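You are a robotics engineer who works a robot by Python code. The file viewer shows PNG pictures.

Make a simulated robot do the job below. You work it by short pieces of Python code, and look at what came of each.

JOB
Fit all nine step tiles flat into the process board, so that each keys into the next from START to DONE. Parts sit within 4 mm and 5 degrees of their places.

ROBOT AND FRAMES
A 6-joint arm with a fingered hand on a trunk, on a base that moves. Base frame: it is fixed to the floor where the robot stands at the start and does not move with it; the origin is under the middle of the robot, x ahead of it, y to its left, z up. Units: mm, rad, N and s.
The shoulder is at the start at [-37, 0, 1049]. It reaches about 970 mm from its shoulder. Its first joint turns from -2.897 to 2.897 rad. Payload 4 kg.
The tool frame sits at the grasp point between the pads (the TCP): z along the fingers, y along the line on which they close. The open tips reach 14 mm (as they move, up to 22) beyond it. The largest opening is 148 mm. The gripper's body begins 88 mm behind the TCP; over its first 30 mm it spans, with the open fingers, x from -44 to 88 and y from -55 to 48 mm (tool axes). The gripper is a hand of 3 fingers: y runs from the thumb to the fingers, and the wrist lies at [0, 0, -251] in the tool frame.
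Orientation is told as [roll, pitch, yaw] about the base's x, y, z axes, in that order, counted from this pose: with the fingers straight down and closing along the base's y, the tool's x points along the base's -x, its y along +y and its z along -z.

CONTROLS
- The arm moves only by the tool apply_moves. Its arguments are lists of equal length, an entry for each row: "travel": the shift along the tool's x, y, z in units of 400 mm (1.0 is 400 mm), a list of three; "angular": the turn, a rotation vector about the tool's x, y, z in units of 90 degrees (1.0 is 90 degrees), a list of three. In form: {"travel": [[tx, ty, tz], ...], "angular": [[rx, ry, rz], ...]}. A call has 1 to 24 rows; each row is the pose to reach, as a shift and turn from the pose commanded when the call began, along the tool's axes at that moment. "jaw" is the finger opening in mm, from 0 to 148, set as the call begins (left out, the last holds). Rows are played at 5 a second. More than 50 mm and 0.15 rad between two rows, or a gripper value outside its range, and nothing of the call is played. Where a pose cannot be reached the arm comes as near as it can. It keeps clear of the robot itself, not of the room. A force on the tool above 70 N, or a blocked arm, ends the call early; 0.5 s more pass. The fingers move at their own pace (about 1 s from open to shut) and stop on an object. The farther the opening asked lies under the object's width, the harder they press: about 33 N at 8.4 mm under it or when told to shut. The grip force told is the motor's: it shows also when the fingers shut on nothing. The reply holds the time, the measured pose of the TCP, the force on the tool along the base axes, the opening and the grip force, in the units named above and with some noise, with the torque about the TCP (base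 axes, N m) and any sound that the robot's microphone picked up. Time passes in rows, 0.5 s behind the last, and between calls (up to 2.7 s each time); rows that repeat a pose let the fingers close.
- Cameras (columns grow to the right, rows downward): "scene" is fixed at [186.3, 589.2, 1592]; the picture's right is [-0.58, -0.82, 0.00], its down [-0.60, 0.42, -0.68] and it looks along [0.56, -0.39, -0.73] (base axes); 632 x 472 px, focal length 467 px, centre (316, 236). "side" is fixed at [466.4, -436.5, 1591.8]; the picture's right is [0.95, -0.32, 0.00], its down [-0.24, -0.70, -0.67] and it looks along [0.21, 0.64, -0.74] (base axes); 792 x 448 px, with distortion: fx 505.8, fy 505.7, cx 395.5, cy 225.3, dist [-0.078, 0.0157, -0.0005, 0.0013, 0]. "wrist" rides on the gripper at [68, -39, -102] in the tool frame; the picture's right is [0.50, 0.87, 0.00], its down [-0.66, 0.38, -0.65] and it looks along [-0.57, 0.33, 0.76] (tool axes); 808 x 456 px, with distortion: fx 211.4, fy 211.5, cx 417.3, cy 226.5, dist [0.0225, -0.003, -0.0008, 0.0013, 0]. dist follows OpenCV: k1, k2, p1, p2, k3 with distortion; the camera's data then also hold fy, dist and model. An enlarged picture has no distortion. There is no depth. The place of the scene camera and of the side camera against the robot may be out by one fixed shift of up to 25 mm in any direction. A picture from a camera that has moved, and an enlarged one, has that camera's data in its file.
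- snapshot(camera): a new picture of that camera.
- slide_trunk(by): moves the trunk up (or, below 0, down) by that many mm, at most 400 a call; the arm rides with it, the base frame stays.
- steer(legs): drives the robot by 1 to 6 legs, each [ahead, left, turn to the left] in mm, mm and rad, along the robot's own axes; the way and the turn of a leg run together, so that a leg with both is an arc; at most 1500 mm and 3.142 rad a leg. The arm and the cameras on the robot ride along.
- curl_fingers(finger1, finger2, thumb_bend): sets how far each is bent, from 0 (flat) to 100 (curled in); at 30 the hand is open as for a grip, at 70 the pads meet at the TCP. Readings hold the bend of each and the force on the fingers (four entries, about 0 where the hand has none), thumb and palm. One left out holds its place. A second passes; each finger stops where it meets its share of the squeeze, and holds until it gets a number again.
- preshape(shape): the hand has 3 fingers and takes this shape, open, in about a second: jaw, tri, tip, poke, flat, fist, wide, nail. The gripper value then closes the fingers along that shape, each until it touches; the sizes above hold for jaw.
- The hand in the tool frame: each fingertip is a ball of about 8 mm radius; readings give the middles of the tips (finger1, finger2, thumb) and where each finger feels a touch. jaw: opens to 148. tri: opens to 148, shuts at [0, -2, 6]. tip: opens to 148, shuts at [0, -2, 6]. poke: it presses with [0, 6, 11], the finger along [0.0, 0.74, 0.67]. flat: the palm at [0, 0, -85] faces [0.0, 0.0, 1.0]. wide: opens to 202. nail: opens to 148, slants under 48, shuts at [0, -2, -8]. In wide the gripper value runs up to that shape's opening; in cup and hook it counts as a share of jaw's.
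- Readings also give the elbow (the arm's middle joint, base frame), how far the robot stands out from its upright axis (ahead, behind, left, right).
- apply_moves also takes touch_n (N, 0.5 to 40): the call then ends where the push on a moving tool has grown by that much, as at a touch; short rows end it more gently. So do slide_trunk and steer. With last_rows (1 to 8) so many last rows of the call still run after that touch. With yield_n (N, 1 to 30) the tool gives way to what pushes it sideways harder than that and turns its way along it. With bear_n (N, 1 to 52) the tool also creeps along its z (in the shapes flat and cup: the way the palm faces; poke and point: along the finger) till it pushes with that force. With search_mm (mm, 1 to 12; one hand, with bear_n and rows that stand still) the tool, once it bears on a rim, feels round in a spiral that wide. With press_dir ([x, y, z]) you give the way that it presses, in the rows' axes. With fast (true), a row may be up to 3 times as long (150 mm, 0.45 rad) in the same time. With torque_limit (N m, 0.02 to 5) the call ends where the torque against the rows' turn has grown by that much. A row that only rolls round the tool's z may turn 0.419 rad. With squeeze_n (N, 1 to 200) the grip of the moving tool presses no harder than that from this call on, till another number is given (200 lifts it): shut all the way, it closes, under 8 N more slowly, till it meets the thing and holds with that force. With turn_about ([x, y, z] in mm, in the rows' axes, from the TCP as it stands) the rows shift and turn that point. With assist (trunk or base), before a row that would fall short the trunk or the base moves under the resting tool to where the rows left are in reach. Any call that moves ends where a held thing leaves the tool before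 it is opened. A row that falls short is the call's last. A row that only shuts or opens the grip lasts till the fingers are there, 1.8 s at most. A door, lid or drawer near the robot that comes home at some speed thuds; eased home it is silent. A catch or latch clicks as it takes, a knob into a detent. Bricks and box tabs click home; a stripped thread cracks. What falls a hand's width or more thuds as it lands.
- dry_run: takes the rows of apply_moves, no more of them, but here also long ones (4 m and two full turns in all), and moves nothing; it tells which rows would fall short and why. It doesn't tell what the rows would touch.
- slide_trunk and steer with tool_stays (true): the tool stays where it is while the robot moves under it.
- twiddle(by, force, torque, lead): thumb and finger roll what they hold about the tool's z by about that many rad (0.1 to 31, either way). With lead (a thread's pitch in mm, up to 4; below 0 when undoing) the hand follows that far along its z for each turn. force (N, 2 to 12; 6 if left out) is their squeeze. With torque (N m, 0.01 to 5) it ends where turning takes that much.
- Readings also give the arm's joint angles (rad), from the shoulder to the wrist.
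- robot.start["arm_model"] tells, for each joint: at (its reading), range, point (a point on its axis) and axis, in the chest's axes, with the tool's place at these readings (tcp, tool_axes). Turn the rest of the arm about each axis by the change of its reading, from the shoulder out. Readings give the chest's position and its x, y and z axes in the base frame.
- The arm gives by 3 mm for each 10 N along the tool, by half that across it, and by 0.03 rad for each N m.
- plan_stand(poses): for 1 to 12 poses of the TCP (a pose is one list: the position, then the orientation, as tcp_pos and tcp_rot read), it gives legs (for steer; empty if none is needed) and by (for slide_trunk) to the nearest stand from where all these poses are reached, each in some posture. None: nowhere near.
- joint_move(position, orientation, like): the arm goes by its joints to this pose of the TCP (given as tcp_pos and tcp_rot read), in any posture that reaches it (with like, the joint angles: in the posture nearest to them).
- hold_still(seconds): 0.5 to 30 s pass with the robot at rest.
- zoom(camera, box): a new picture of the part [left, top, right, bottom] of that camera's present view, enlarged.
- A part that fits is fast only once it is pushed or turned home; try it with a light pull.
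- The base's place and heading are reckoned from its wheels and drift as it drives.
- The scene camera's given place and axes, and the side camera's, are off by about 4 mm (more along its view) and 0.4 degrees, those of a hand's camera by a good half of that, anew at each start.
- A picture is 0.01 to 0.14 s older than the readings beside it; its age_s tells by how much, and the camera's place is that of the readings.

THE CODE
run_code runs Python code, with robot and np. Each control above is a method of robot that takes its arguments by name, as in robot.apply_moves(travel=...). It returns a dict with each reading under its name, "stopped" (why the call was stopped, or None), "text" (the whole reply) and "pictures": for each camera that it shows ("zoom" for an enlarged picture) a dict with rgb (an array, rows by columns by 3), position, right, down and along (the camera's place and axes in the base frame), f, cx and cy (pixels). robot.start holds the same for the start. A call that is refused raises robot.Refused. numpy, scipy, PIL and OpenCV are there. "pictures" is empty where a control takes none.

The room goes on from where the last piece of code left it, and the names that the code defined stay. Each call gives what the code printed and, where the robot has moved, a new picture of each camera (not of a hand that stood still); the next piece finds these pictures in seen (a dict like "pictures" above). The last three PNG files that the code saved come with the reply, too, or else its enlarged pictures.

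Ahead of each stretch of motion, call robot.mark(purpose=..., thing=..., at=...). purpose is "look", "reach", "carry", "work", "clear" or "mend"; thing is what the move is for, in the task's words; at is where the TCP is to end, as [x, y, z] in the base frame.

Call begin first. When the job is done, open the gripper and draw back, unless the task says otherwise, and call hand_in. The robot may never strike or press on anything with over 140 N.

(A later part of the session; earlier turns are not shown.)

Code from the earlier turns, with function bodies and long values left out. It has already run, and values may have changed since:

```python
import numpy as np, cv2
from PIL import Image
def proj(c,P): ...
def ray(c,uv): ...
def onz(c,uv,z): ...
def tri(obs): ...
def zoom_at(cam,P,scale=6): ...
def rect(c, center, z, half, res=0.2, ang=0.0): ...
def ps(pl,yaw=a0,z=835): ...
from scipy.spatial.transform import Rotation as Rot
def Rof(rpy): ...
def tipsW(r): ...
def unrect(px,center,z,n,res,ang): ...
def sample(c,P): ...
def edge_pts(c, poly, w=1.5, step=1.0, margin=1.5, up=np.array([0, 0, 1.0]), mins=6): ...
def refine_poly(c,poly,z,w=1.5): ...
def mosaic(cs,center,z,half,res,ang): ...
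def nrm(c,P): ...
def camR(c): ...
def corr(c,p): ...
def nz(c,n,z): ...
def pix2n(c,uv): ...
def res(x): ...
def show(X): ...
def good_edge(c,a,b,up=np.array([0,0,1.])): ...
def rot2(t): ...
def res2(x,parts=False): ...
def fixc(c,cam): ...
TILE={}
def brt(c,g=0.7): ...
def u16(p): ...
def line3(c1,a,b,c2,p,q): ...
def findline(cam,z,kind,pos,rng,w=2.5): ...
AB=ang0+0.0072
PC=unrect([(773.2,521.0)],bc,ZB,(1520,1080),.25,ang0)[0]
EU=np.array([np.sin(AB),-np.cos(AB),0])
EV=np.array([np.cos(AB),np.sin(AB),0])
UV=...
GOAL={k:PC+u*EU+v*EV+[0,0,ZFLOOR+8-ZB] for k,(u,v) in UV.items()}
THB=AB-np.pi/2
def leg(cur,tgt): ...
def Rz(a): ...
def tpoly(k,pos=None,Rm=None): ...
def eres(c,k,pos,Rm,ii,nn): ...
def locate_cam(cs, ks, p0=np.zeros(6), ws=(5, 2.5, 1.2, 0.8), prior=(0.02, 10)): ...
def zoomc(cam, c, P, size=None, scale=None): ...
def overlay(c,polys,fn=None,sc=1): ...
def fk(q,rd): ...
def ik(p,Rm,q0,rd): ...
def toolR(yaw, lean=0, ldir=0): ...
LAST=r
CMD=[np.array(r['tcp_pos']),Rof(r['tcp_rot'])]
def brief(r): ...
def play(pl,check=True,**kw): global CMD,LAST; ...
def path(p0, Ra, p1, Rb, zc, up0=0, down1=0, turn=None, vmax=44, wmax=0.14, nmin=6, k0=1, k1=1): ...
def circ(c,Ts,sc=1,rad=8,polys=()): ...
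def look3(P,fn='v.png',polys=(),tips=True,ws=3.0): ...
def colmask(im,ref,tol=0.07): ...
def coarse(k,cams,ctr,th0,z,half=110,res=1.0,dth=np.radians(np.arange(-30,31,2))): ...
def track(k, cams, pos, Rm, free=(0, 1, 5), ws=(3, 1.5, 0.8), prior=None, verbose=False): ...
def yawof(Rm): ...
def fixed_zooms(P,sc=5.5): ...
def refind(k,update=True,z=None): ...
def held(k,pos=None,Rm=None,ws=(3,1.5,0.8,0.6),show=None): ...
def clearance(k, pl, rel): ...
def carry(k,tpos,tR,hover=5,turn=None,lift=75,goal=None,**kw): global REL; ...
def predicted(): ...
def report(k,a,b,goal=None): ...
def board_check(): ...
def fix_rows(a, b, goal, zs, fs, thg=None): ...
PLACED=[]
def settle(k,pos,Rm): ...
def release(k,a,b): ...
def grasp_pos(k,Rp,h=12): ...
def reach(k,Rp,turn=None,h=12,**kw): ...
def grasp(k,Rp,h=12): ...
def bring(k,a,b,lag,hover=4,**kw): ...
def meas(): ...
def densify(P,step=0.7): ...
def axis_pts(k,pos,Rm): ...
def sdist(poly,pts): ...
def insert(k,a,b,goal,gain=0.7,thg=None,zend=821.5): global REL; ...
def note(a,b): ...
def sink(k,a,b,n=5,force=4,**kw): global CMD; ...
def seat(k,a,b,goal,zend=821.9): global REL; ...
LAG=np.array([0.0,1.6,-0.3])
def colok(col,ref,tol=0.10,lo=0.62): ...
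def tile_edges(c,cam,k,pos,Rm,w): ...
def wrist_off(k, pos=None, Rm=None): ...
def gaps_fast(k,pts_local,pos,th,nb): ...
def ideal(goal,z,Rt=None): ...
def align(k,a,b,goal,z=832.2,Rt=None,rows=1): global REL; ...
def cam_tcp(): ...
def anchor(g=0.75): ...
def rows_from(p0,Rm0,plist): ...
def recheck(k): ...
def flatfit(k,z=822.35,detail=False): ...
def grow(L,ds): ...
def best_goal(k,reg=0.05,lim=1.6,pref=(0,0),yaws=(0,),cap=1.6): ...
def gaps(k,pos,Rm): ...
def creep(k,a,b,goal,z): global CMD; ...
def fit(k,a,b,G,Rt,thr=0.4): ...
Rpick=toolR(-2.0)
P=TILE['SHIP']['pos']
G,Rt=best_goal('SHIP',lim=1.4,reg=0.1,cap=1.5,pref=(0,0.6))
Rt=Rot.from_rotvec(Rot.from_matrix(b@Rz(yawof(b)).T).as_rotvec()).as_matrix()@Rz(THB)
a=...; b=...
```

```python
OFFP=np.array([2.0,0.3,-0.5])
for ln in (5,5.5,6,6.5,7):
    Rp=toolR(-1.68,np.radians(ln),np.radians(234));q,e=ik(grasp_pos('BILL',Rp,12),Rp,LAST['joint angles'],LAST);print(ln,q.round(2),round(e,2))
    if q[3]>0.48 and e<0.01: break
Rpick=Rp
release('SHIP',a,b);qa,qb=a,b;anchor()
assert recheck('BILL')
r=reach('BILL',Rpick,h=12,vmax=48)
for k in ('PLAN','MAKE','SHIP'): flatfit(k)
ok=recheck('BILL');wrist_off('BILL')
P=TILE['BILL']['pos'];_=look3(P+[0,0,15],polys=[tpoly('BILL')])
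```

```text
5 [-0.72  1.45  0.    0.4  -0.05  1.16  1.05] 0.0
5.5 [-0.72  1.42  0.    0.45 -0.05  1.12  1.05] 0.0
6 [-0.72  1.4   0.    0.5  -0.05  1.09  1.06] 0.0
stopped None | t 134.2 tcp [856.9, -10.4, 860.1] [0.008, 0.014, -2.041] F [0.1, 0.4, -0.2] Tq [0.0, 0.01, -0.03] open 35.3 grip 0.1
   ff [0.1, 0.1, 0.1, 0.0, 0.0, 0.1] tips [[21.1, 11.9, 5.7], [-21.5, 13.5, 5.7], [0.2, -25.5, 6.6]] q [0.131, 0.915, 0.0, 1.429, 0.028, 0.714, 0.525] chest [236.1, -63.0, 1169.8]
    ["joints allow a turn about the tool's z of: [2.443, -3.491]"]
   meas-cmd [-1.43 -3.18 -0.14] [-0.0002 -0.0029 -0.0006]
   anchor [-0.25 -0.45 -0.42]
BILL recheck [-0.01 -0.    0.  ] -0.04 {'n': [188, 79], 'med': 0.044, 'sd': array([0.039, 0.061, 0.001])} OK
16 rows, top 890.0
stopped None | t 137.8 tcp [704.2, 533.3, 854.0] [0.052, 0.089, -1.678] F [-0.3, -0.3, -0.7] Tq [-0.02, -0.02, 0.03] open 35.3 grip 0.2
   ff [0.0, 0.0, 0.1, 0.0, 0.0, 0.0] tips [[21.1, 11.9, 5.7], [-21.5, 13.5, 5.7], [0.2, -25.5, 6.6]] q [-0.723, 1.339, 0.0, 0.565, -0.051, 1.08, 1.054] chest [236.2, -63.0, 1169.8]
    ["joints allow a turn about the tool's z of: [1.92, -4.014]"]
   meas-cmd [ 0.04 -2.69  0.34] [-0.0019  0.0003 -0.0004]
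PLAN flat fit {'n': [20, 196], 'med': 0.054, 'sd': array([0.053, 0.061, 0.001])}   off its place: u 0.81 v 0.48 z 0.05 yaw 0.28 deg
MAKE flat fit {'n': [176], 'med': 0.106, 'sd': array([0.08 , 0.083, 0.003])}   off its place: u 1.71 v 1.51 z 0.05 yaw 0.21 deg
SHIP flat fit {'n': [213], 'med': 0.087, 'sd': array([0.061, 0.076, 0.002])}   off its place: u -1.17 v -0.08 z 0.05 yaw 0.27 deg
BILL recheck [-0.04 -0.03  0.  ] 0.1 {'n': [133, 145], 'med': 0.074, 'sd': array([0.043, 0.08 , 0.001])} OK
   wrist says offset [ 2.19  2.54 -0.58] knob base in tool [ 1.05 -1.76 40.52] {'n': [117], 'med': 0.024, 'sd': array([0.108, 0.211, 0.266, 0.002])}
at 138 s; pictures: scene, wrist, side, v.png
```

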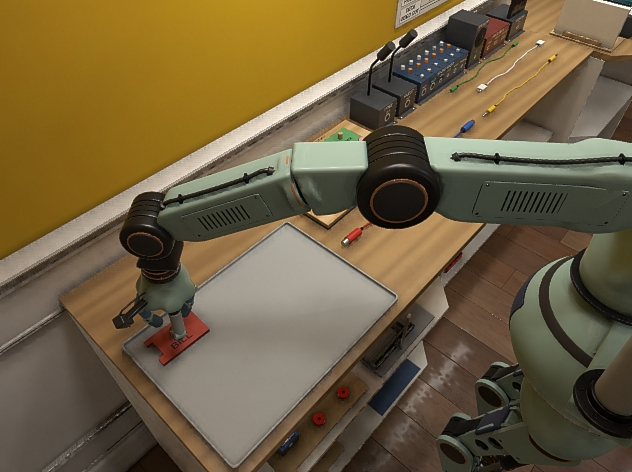

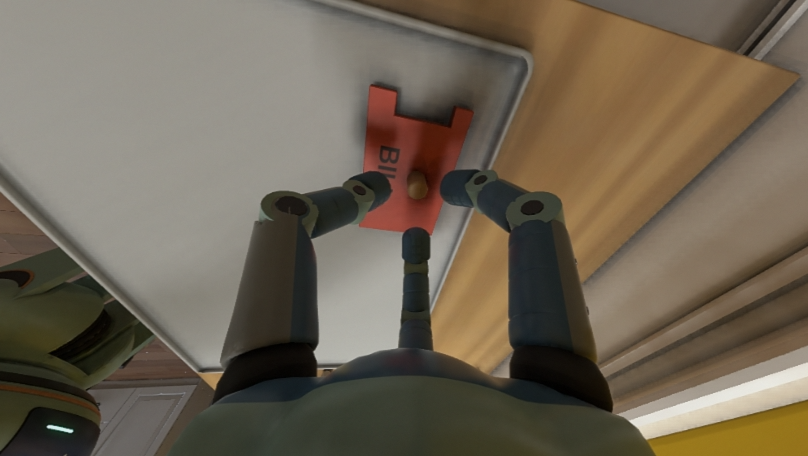

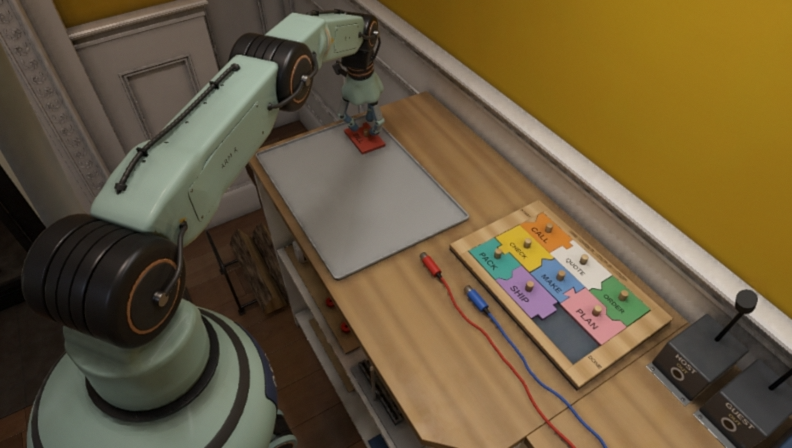

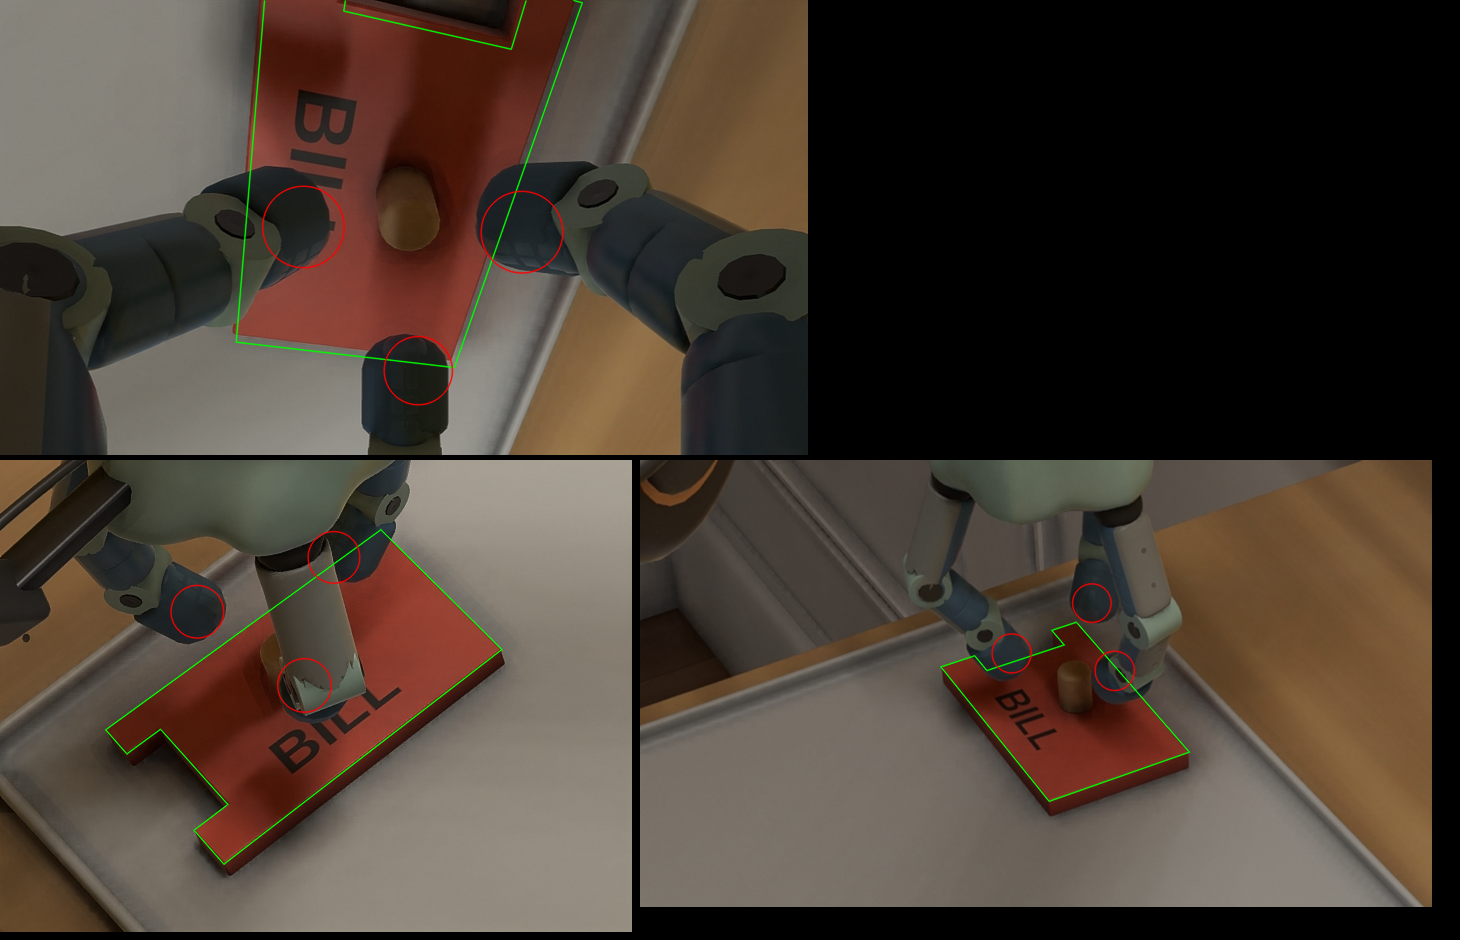

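```python
anchor()
OFFP=np.array([2.0,1.0,-0.5])
G,Rt=best_goal('BILL',lim=1.4,reg=0.05,yaws=(0,0.25))
a,b=grasp('BILL',Rpick,h=12)
HIST=[]
a,b=bring('BILL',a,b,lag=LAG+[1.5,-3.0,0],goal=G,hover=5.5,vmax=48,lift=85);note(a,b)
board_check()
flatfit('SHIP');flatfit('PLAN')
G,Rt=best_goal('BILL',lim=1.4,reg=0.05,yaws=(0,0.25));print(gaps('BILL',a,b))
_=look3(a+[0,0,5],polys=[tpoly('BILL',a,b),tpoly('SHIP'),tpoly('PLAN')],tips=False)
```

```text
anchor [-0.27 -0.19 -0.53]
BILL best goal u -0.2 v -0.0 yaw 0.00 gap 1.00
stopped None | t 138.8 tcp [705.0, 535.4, 830.3] [0.052, 0.091, -1.678] F [-0.1, -0.3, -0.1] Tq [0.0, 0.0, 0.02] open 35.3 grip 0.0
   ff [0.0, 0.0, 0.1, 0.0, 0.0, 0.0] tips [[21.1, 11.9, 5.7], [-21.5, 13.5, 5.7], [0.2, -25.5, 6.6]] q [-0.723, 1.403, 0.0, 0.494, -0.049, 1.087, 1.054] chest [236.1, -63.0, 1169.8]
    ["joints allow a turn about the tool's z of: [1.92, -4.014]"]
   meas-cmd [ 0.88 -2.87 -1.06] [ 0.0001  0.0001 -0.0004]
   tips over tile [[16.6, 19.0, 12.9], [13.6, -23.3, 9.1], [-22.7, 2.6, 8.2]]
stopped None | t 140.3 tcp [705.1, 535.4, 830.4] [0.052, 0.091, -1.678] F [-0.4, 0.0, 0.7] Tq [-0.01, 0.0, 0.02] open 9.4 grip 12.5
   ff [10.9, 9.9, 0.0, 0.0, 11.0, 0.0] tips [[11.3, 5.8, 5.6], [-11.0, 5.8, 5.0], [-0.4, -12.1, 6.3]] q [-0.723, 1.403, 0.0, 0.494, -0.049, 1.086, 1.054] chest [236.1, -62.9, 1169.8]
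    ['mean force: [0.06, -0.24, 0.11]', 'touch: [[6.1, 3.9, 5.3], [-6.2, 4.4, 5.7], [-0.2, -6.6, 5.7]]', "joints allow a turn about the tool's z of: [1.92, -4.014]"]
   meas-cmd [ 0.98 -2.87 -0.96] [ 0.0001  0.0001 -0.0004]
BILL pos [702.79 534.72 814.49] yaw -79.98 tilt(up xy, deg) [-0.46 -0.15] {'n': [103, 147], 'med': 0.049, 'sd': array([0.071, 0.073, 0.109, 0.002, 0.003, 0.002])}
   tips - knob [ 2.5  1.1 10.3]
19 rows; clearance (np.float64(26.5), 'SHIP') top 909.0
stopped None | t 144.6 tcp [883.1, -109.5, 855.2] [0.044, 0.088, -1.617] F [0.3, 1.0, -0.1] Tq [-0.02, 0.03, 0.01] open 9.4 grip 12.3
   ff [12.2, 10.4, 0.0, 0.1, 11.1, 0.0] tips [[11.3, 5.8, 5.6], [-11.0, 5.8, 5.0], [0.6, -11.1, 4.8]] q [0.325, 0.972, 0.0, 1.335, 0.169, 0.738, -0.192] chest [236.1, -63.0, 1169.9]
    ['touch: [[7.2, 4.1, 5.3], [-5.7, 3.7, 6.3], [1.0, -5.9, 6.4]]', "joints allow a turn about the tool's z of: [3.142, -2.793]"]
   meas-cmd [ 1.31 -3.48  1.82] [0.0005 0.0003 0.0021]
BILL pos [ 879.59 -105.53  837.11] yaw -76.5 tilt(up xy, deg) [-1.98 -0.33] {'n': [164, 97], 'med': 0.046, 'sd': array([0.097, 0.093, 0.119, 0.002, 0.002, 0.002])}
   off its place: u -1.05 v 0.84 z 14.81 yaw 0.09 deg
   pred-actual [ 0.88 -4.01 -0.61]
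board shift u,v: [(0.02, 0.04), (0.08, -0.12), (-0.01, 0.12), (0.02, 0.01), (0.02, 0.0)]
SHIP flat fit {'n': [204, 168], 'med': 0.088, 'sd': array([0.044, 0.081, 0.001])}   off its place: u -1.09 v -0.08 z 0.05 yaw 0.26 deg
PLAN flat fit {'n': [116, 19], 'med': 0.049, 'sd': array([0.065, 0.082, 0.002])}   off its place: u 0.84 v 0.54 z 0.05 yaw 0.29 deg
BILL best goal u -0.2 v -0.0 yaw 0.00 gap 1.02
{'rim': 1.89, 'PLAN': 0.13, 'MAKE': 1.36, 'SHIP': -0.04}
at 145 s; pictures: scene, wrist, side, v.png
```

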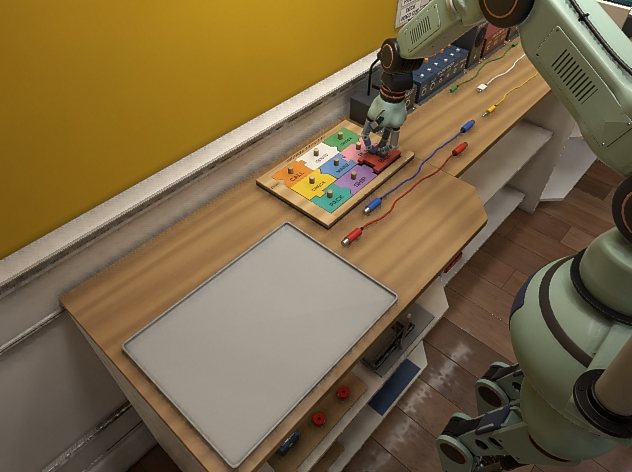

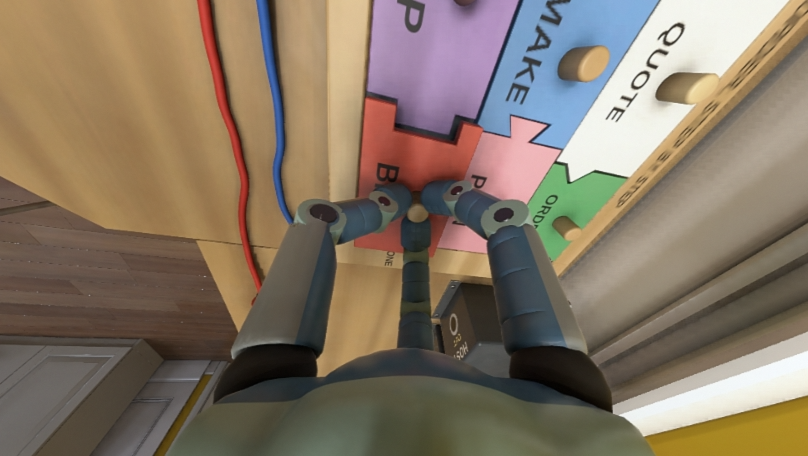

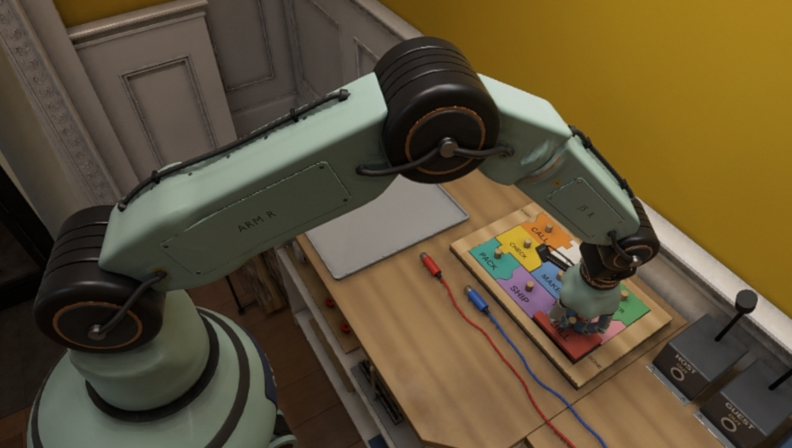

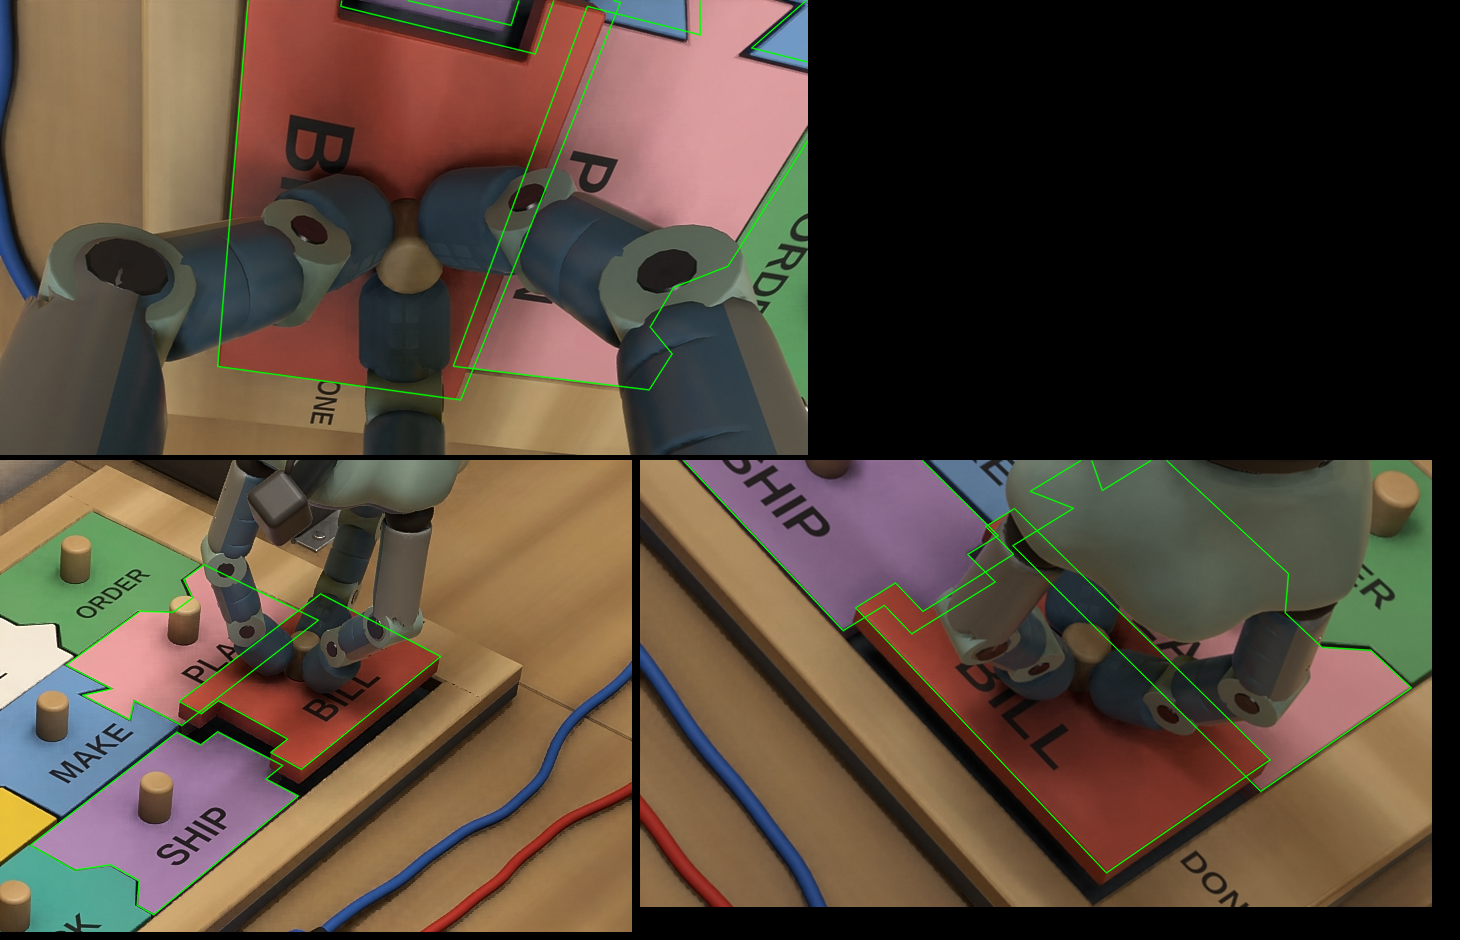

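```python
a,b=fit('BILL',a,b,GOAL['BILL']-0.4*EU+0.1*EV,Rz(THB+np.radians(0.1)),thr=0.42)
_=look3(a+[0,0,5],polys=[tpoly('BILL',a,b),tpoly('SHIP')],tips=False)
```

```text
stopped None | t 145.3 tcp [883.3, -108.3, 849.6] [0.015, 0.077, -1.619] F [0.4, 1.1, -0.5] Tq [0.0, 0.0, 0.03] open 9.4 grip 12.8
   ff [12.2, 10.4, 0.0, 0.0, 11.1, 0.0] tips [[11.3, 5.8, 5.6], [-11.0, 5.8, 5.0], [0.6, -11.1, 4.8]] q [0.321, 0.995, 0.0, 1.293, 0.145, 0.782, -0.168] chest [236.1, -63.0, 1169.8]
    ['touch: [[7.4, 4.6, 5.1], [-5.8, 4.5, 6.2], [0.9, -6.4, 6.6]]', "joints allow a turn about the tool's z of: [3.142, -2.793]"]
   meas-cmd [ 1.5  -1.57 -0.3 ] [-0.0034 -0.0036  0.0008]
BILL pos [ 879.72 -106.3   833.71] yaw -76.47 tilt(up xy, deg) [-0.37  0.13] {'n': [164, 105], 'med': 0.054, 'sd': array([0.091, 0.085, 0.108, 0.002, 0.002, 0.002])}
   off its place: u -0.27 v 0.79 z 11.41 yaw 0.12 deg
   gaps {'rim': 1.08, 'PLAN': 0.43, 'MAKE': 1.67, 'SHIP': 0.3}
stopped None | t 146.2 tcp [881.6, -109.9, 848.3] [0.015, 0.079, -1.619] F [0.0, -0.4, -0.9] Tq [0.0, -0.02, 0.01] open 9.4 grip 12.8
   ff [12.2, 10.3, 0.0, 0.1, 11.1, 0.1] tips [[11.3, 5.8, 5.6], [-11.0, 5.8, 5.0], [0.6, -11.1, 4.8]] q [0.323, 0.997, 0.0, 1.299, 0.147, 0.777, -0.169] chest [236.1, -63.1, 1169.9]
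    ['mean force: [0.03, 0.13, -0.58]', 'touch: [[6.6, 4.4, 5.0], [-6.5, 3.7, 5.5], [0.9, -6.0, 6.3]]', "joints allow a turn about the tool's z of: [3.142, -2.793]"]
   meas-cmd [-0.2  -3.17 -1.6 ] [-0.0014 -0.0037  0.0008]
BILL pos [ 878.59 -106.9   831.91] yaw -76.46 tilt(up xy, deg) [-0.37  0.09] {'n': [162, 103], 'med': 0.046, 'sd': array([0.091, 0.084, 0.107, 0.002, 0.002, 0.002])}
   off its place: u 0.05 v -0.45 z 9.61 yaw 0.12 deg
   asked [-0.75 -0.02 -2.  ] got [-1.13 -0.6  -1.8 ] rows 2 N 2.68 gaps {'rim': 0.56, 'PLAN': 1.67, 'MAKE': 2.91, 'SHIP': 0.53}
stopped None | t 147.7 tcp [882.7, -109.5, 839.1] [0.015, 0.077, -1.619] F [0.0, -0.3, -0.1] Tq [-0.02, 0.0, 0.06] open 9.4 grip 12.5
   ff [12.3, 10.5, 0.0, 0.0, 11.3, 0.0] tips [[11.3, 5.8, 5.6], [-11.0, 5.8, 5.0], [0.6, -11.1, 4.8]] q [0.321, 1.014, 0.0, 1.292, 0.148, 0.764, -0.171] chest [236.1, -63.0, 1169.9]
    ['mean force: [-0.2, 0.02, -0.42]', 'touch: [[7.2, 4.0, 4.5], [-5.8, 3.8, 5.6], [0.9, -6.0, 6.2]]', "joints allow a turn about the tool's z of: [3.142, -2.793]"]
   meas-cmd [ 2.03 -2.17 -8.99] [-0.0034 -0.0036  0.0008]
BILL pos [ 877.85 -106.36  822.69] yaw -76.99 tilt(up xy, deg) [-1.87  0.53] {'n': [91, 57], 'med': 0.071, 'sd': array([0.129, 0.107, 0.148, 0.004, 0.004, 0.004])}
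   off its place: u -0.64 v -1.04 z 0.39 yaw -0.40 deg
   gaps {'rim': -0.08, 'PLAN': 1.65, 'MAKE': 2.85, 'SHIP': 0.49}
at 148 s; pictures: scene, wrist, side, v.png
```

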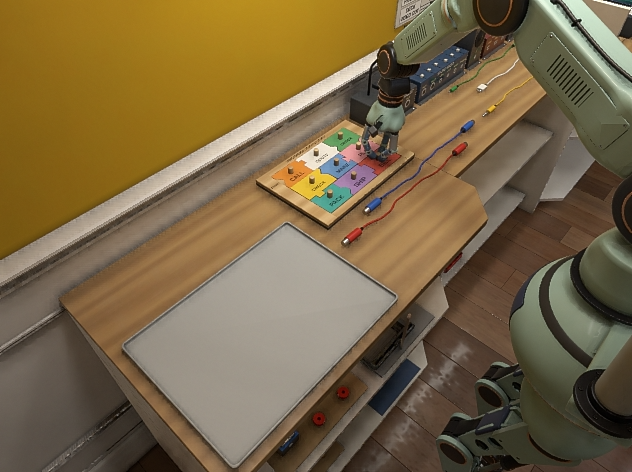

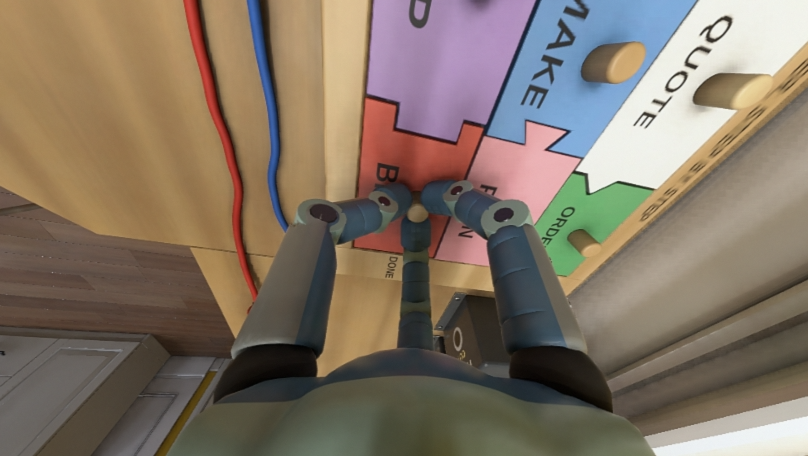

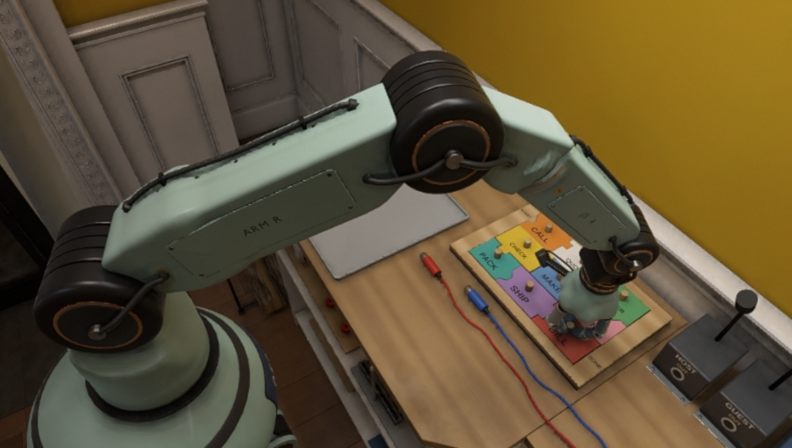

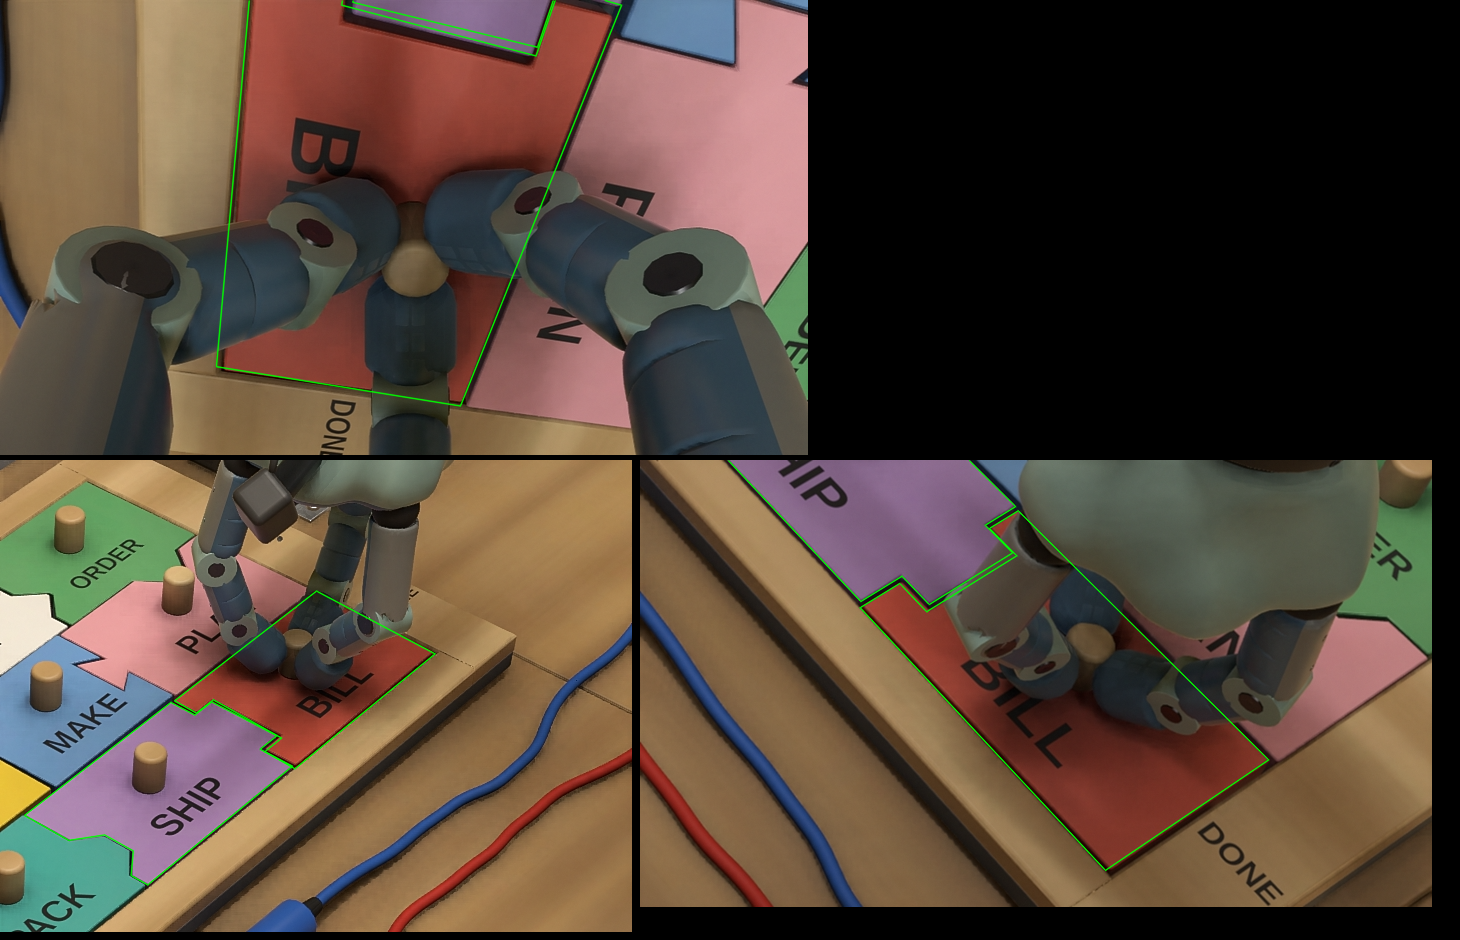

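```python
release('BILL',a,b)
tgt=np.array([630.,-10,980]);Rb=toolR(-1.62)
robot.mark(purpose='clear',thing='process board',at=tgt.tolist())
pl=path(CMD[0],CMD[1],tgt,Rb,975,6,0,k0=0.8,k1=1);r=play(pl,jaw=80)
board_check()
Z2={cam:[fixc(zoom_at(cam,PC+u*EU+v*EV,6),cam) for v in (85,-85) for u in (-130,0,130)]+[fixc(zoom_at(cam,PC,6),cam)] for cam in ('scene','side')}
for cam in Z2:
    m=mosaic(Z2[cam],PC,822.35,(185,130),0.25,AB);Image.fromarray(m).save(f'fin_{cam}.png')
# knob tops: an independent check of each tile's height and place
for k in UV:
    t=TILE[k];cz=fixed_zooms(t['pos'])
    a1,b1,inf=track(k,cz,np.r_[t['pos'][:2],822.35],t['R'],free=(0,1,2,5),ws=(1.5,0.9,0.7));print(k,inf['n'],inf['med'],end='');report(k,a1,b1)
```

```text
stopped None | t 150.1 tcp [881.2, -109.2, 860.8] [0.015, 0.077, -1.619] F [0.1, -0.1, -0.1] Tq [0.0, 0.01, -0.01] open 35.4 grip 0.1
   ff [0.0, 0.0, 0.0, 0.0, 0.1, 0.0] tips [[21.4, 11.4, 5.7], [-21.7, 12.7, 5.7], [-0.7, -25.7, 5.5]] q [0.323, 0.972, 0.0, 1.306, 0.143, 0.792, -0.166] chest [236.0, -63.0, 1169.9]
    ["joints allow a turn about the tool's z of: [3.142, -2.793]"]
   meas-cmd [ 0.53 -1.87 -0.07] [-0.0034 -0.0036  0.0008]
stopped None | t 152.8 tcp [630.6, -12.7, 979.7] [0.005, 0.003, -1.622] F [0.3, -0.1, 0.1] Tq [0.03, 0.0, 0.0] open 79.4 grip 0.1
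   ff [0.0, 0.0, 0.0, 0.0, 0.1, 0.0] tips [[41.8, 23.8, 5.8], [-40.9, 23.6, 5.4], [0.1, -47.9, 6.6]] q [0.086, 0.264, 0.0, 2.274, 0.012, 0.529, 0.162] chest [236.2, -63.0, 1169.9]
    ["joints allow a turn about the tool's z of: [2.793, -3.142]"]
   meas-cmd [ 0.6 -2.7 -0.3] [ 0.0027 -0.0051 -0.002 ]
board shift u,v: [(0.03, 0.03), (0.08, -0.12), (-0.01, 0.01), (-0.0, 0.12), (0.02, 0.01), (-0.02, 0.04), (0.02, 0.0), (-0.06, 0.01)]
CALL [183, 192] 0.08   off its place: u -0.08 v 0.02 z 0.25 yaw 0.07 deg
QUOTE [232, 232] 0.042   off its place: u -1.01 v 0.68 z 0.17 yaw 0.13 deg
ORDER [141, 115] 0.173   off its place: u -1.28 v -0.26 z 0.55 yaw 0.82 deg
PLAN [204, 196] 0.04   off its place: u 0.81 v 0.56 z 0.04 yaw 0.27 deg
MAKE [199, 182] 0.131   off its place: u 1.48 v 1.90 z -0.49 yaw 0.31 deg
CHECK [223, 223] 0.052   off its place: u 0.08 v 1.17 z 0.07 yaw -0.07 deg
PACK [164, 184] 0.054   off its place: u -0.80 v 0.93 z -0.74 yaw -0.09 deg
SHIP [210, 213] 0.069   off its place: u -1.19 v -0.16 z 0.18 yaw 0.26 deg
BILL [207, 184] 0.032   off its place: u -0.48 v -0.25 z -0.03 yaw 0.20 deg
at 153 s; pictures: scene, wrist, side, fin_scene.png, fin_side.png
```

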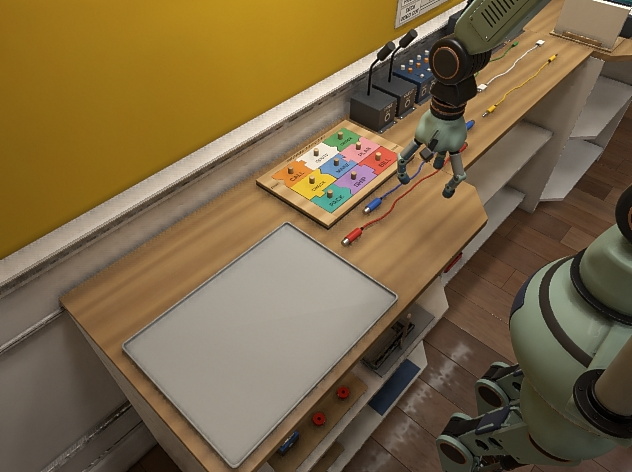

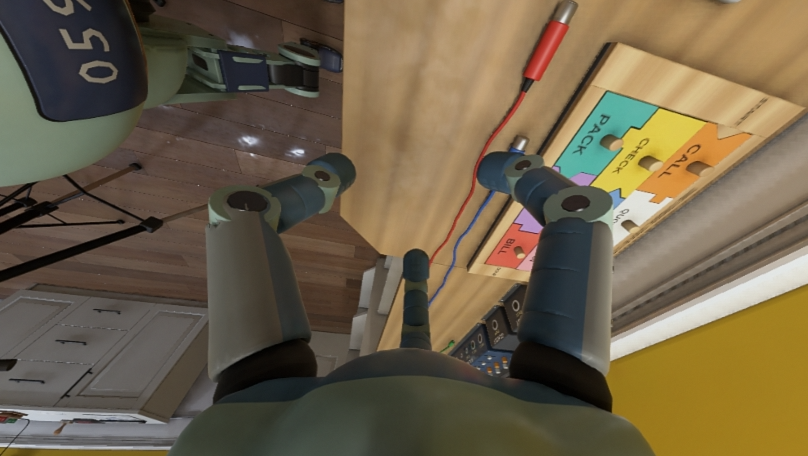

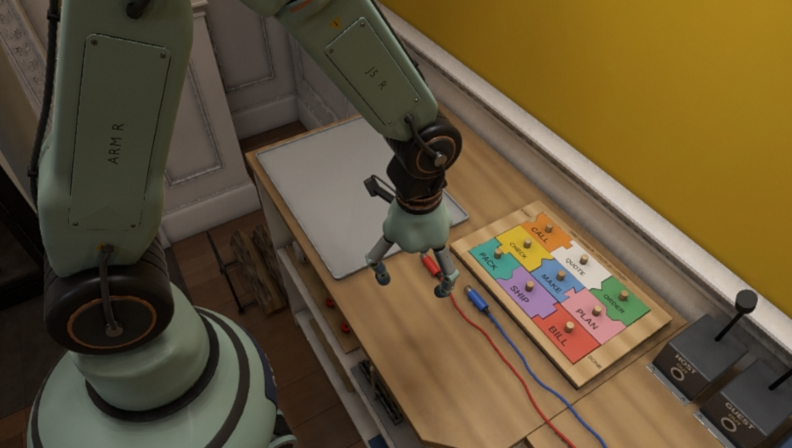

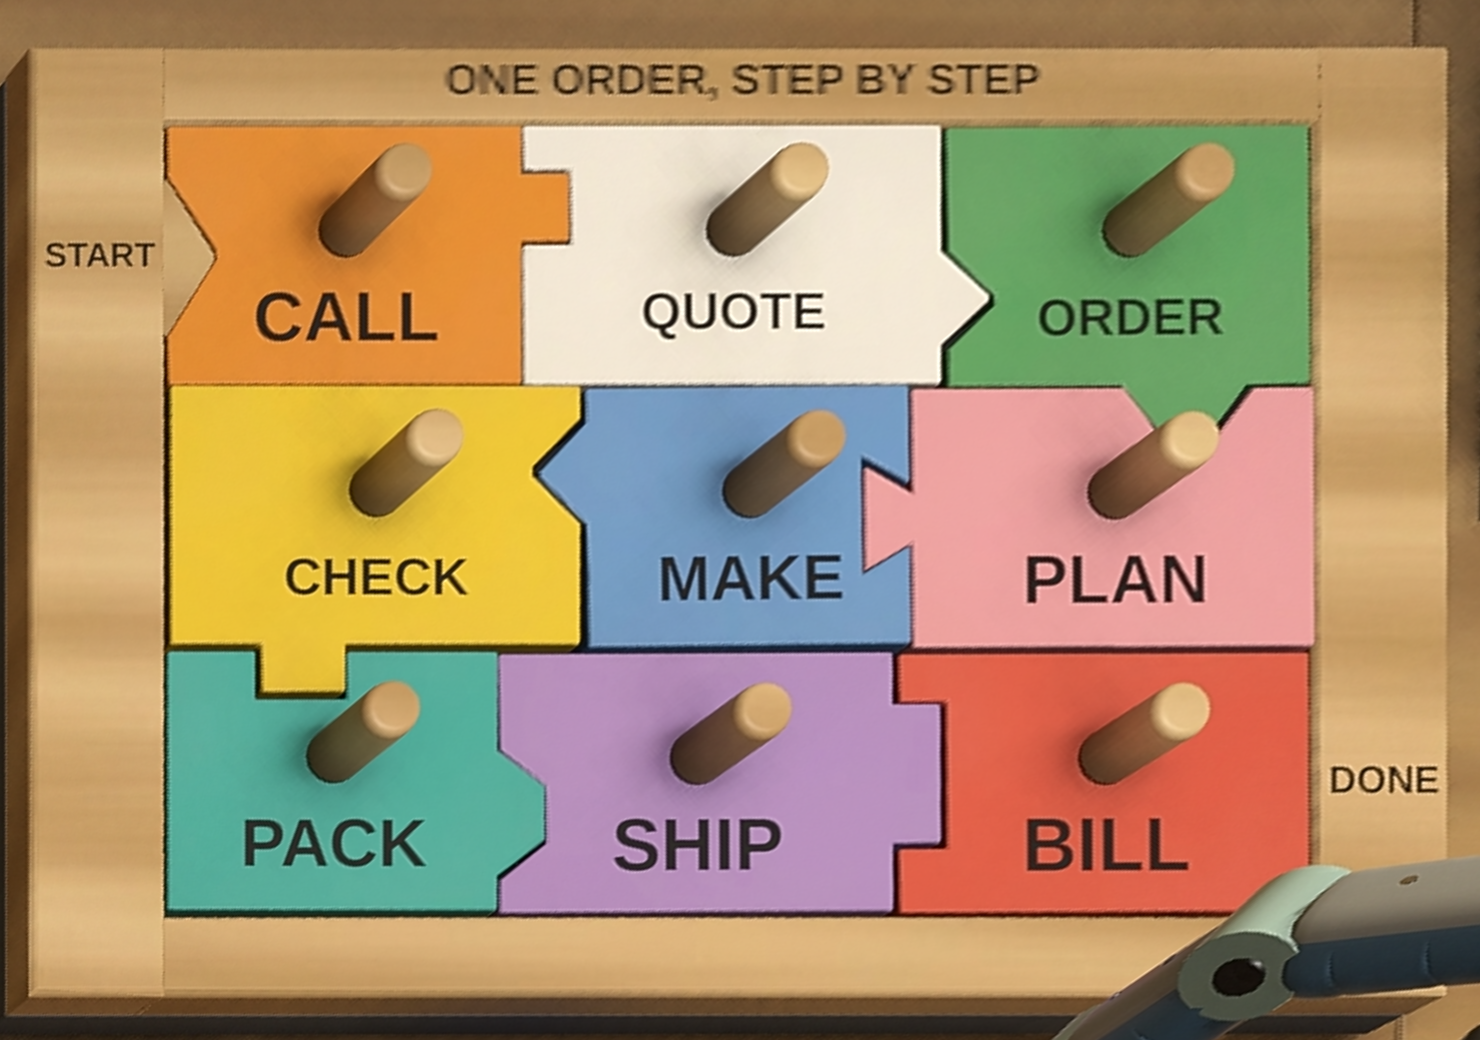

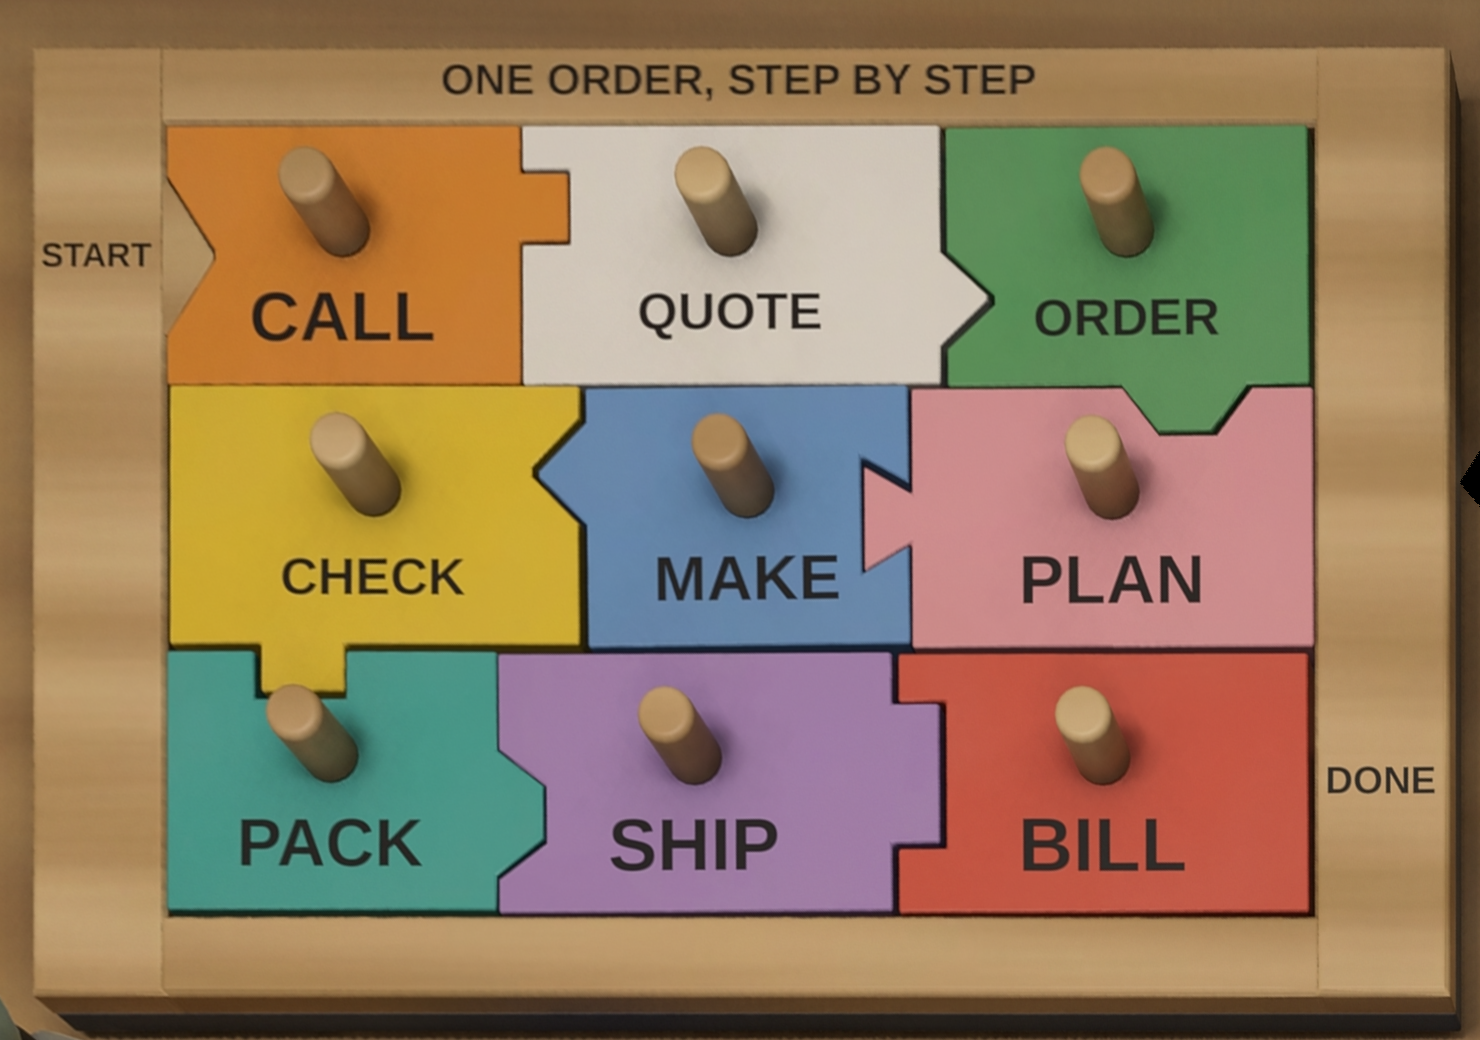

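Request:
hand_in()

```text
Handed in.
```

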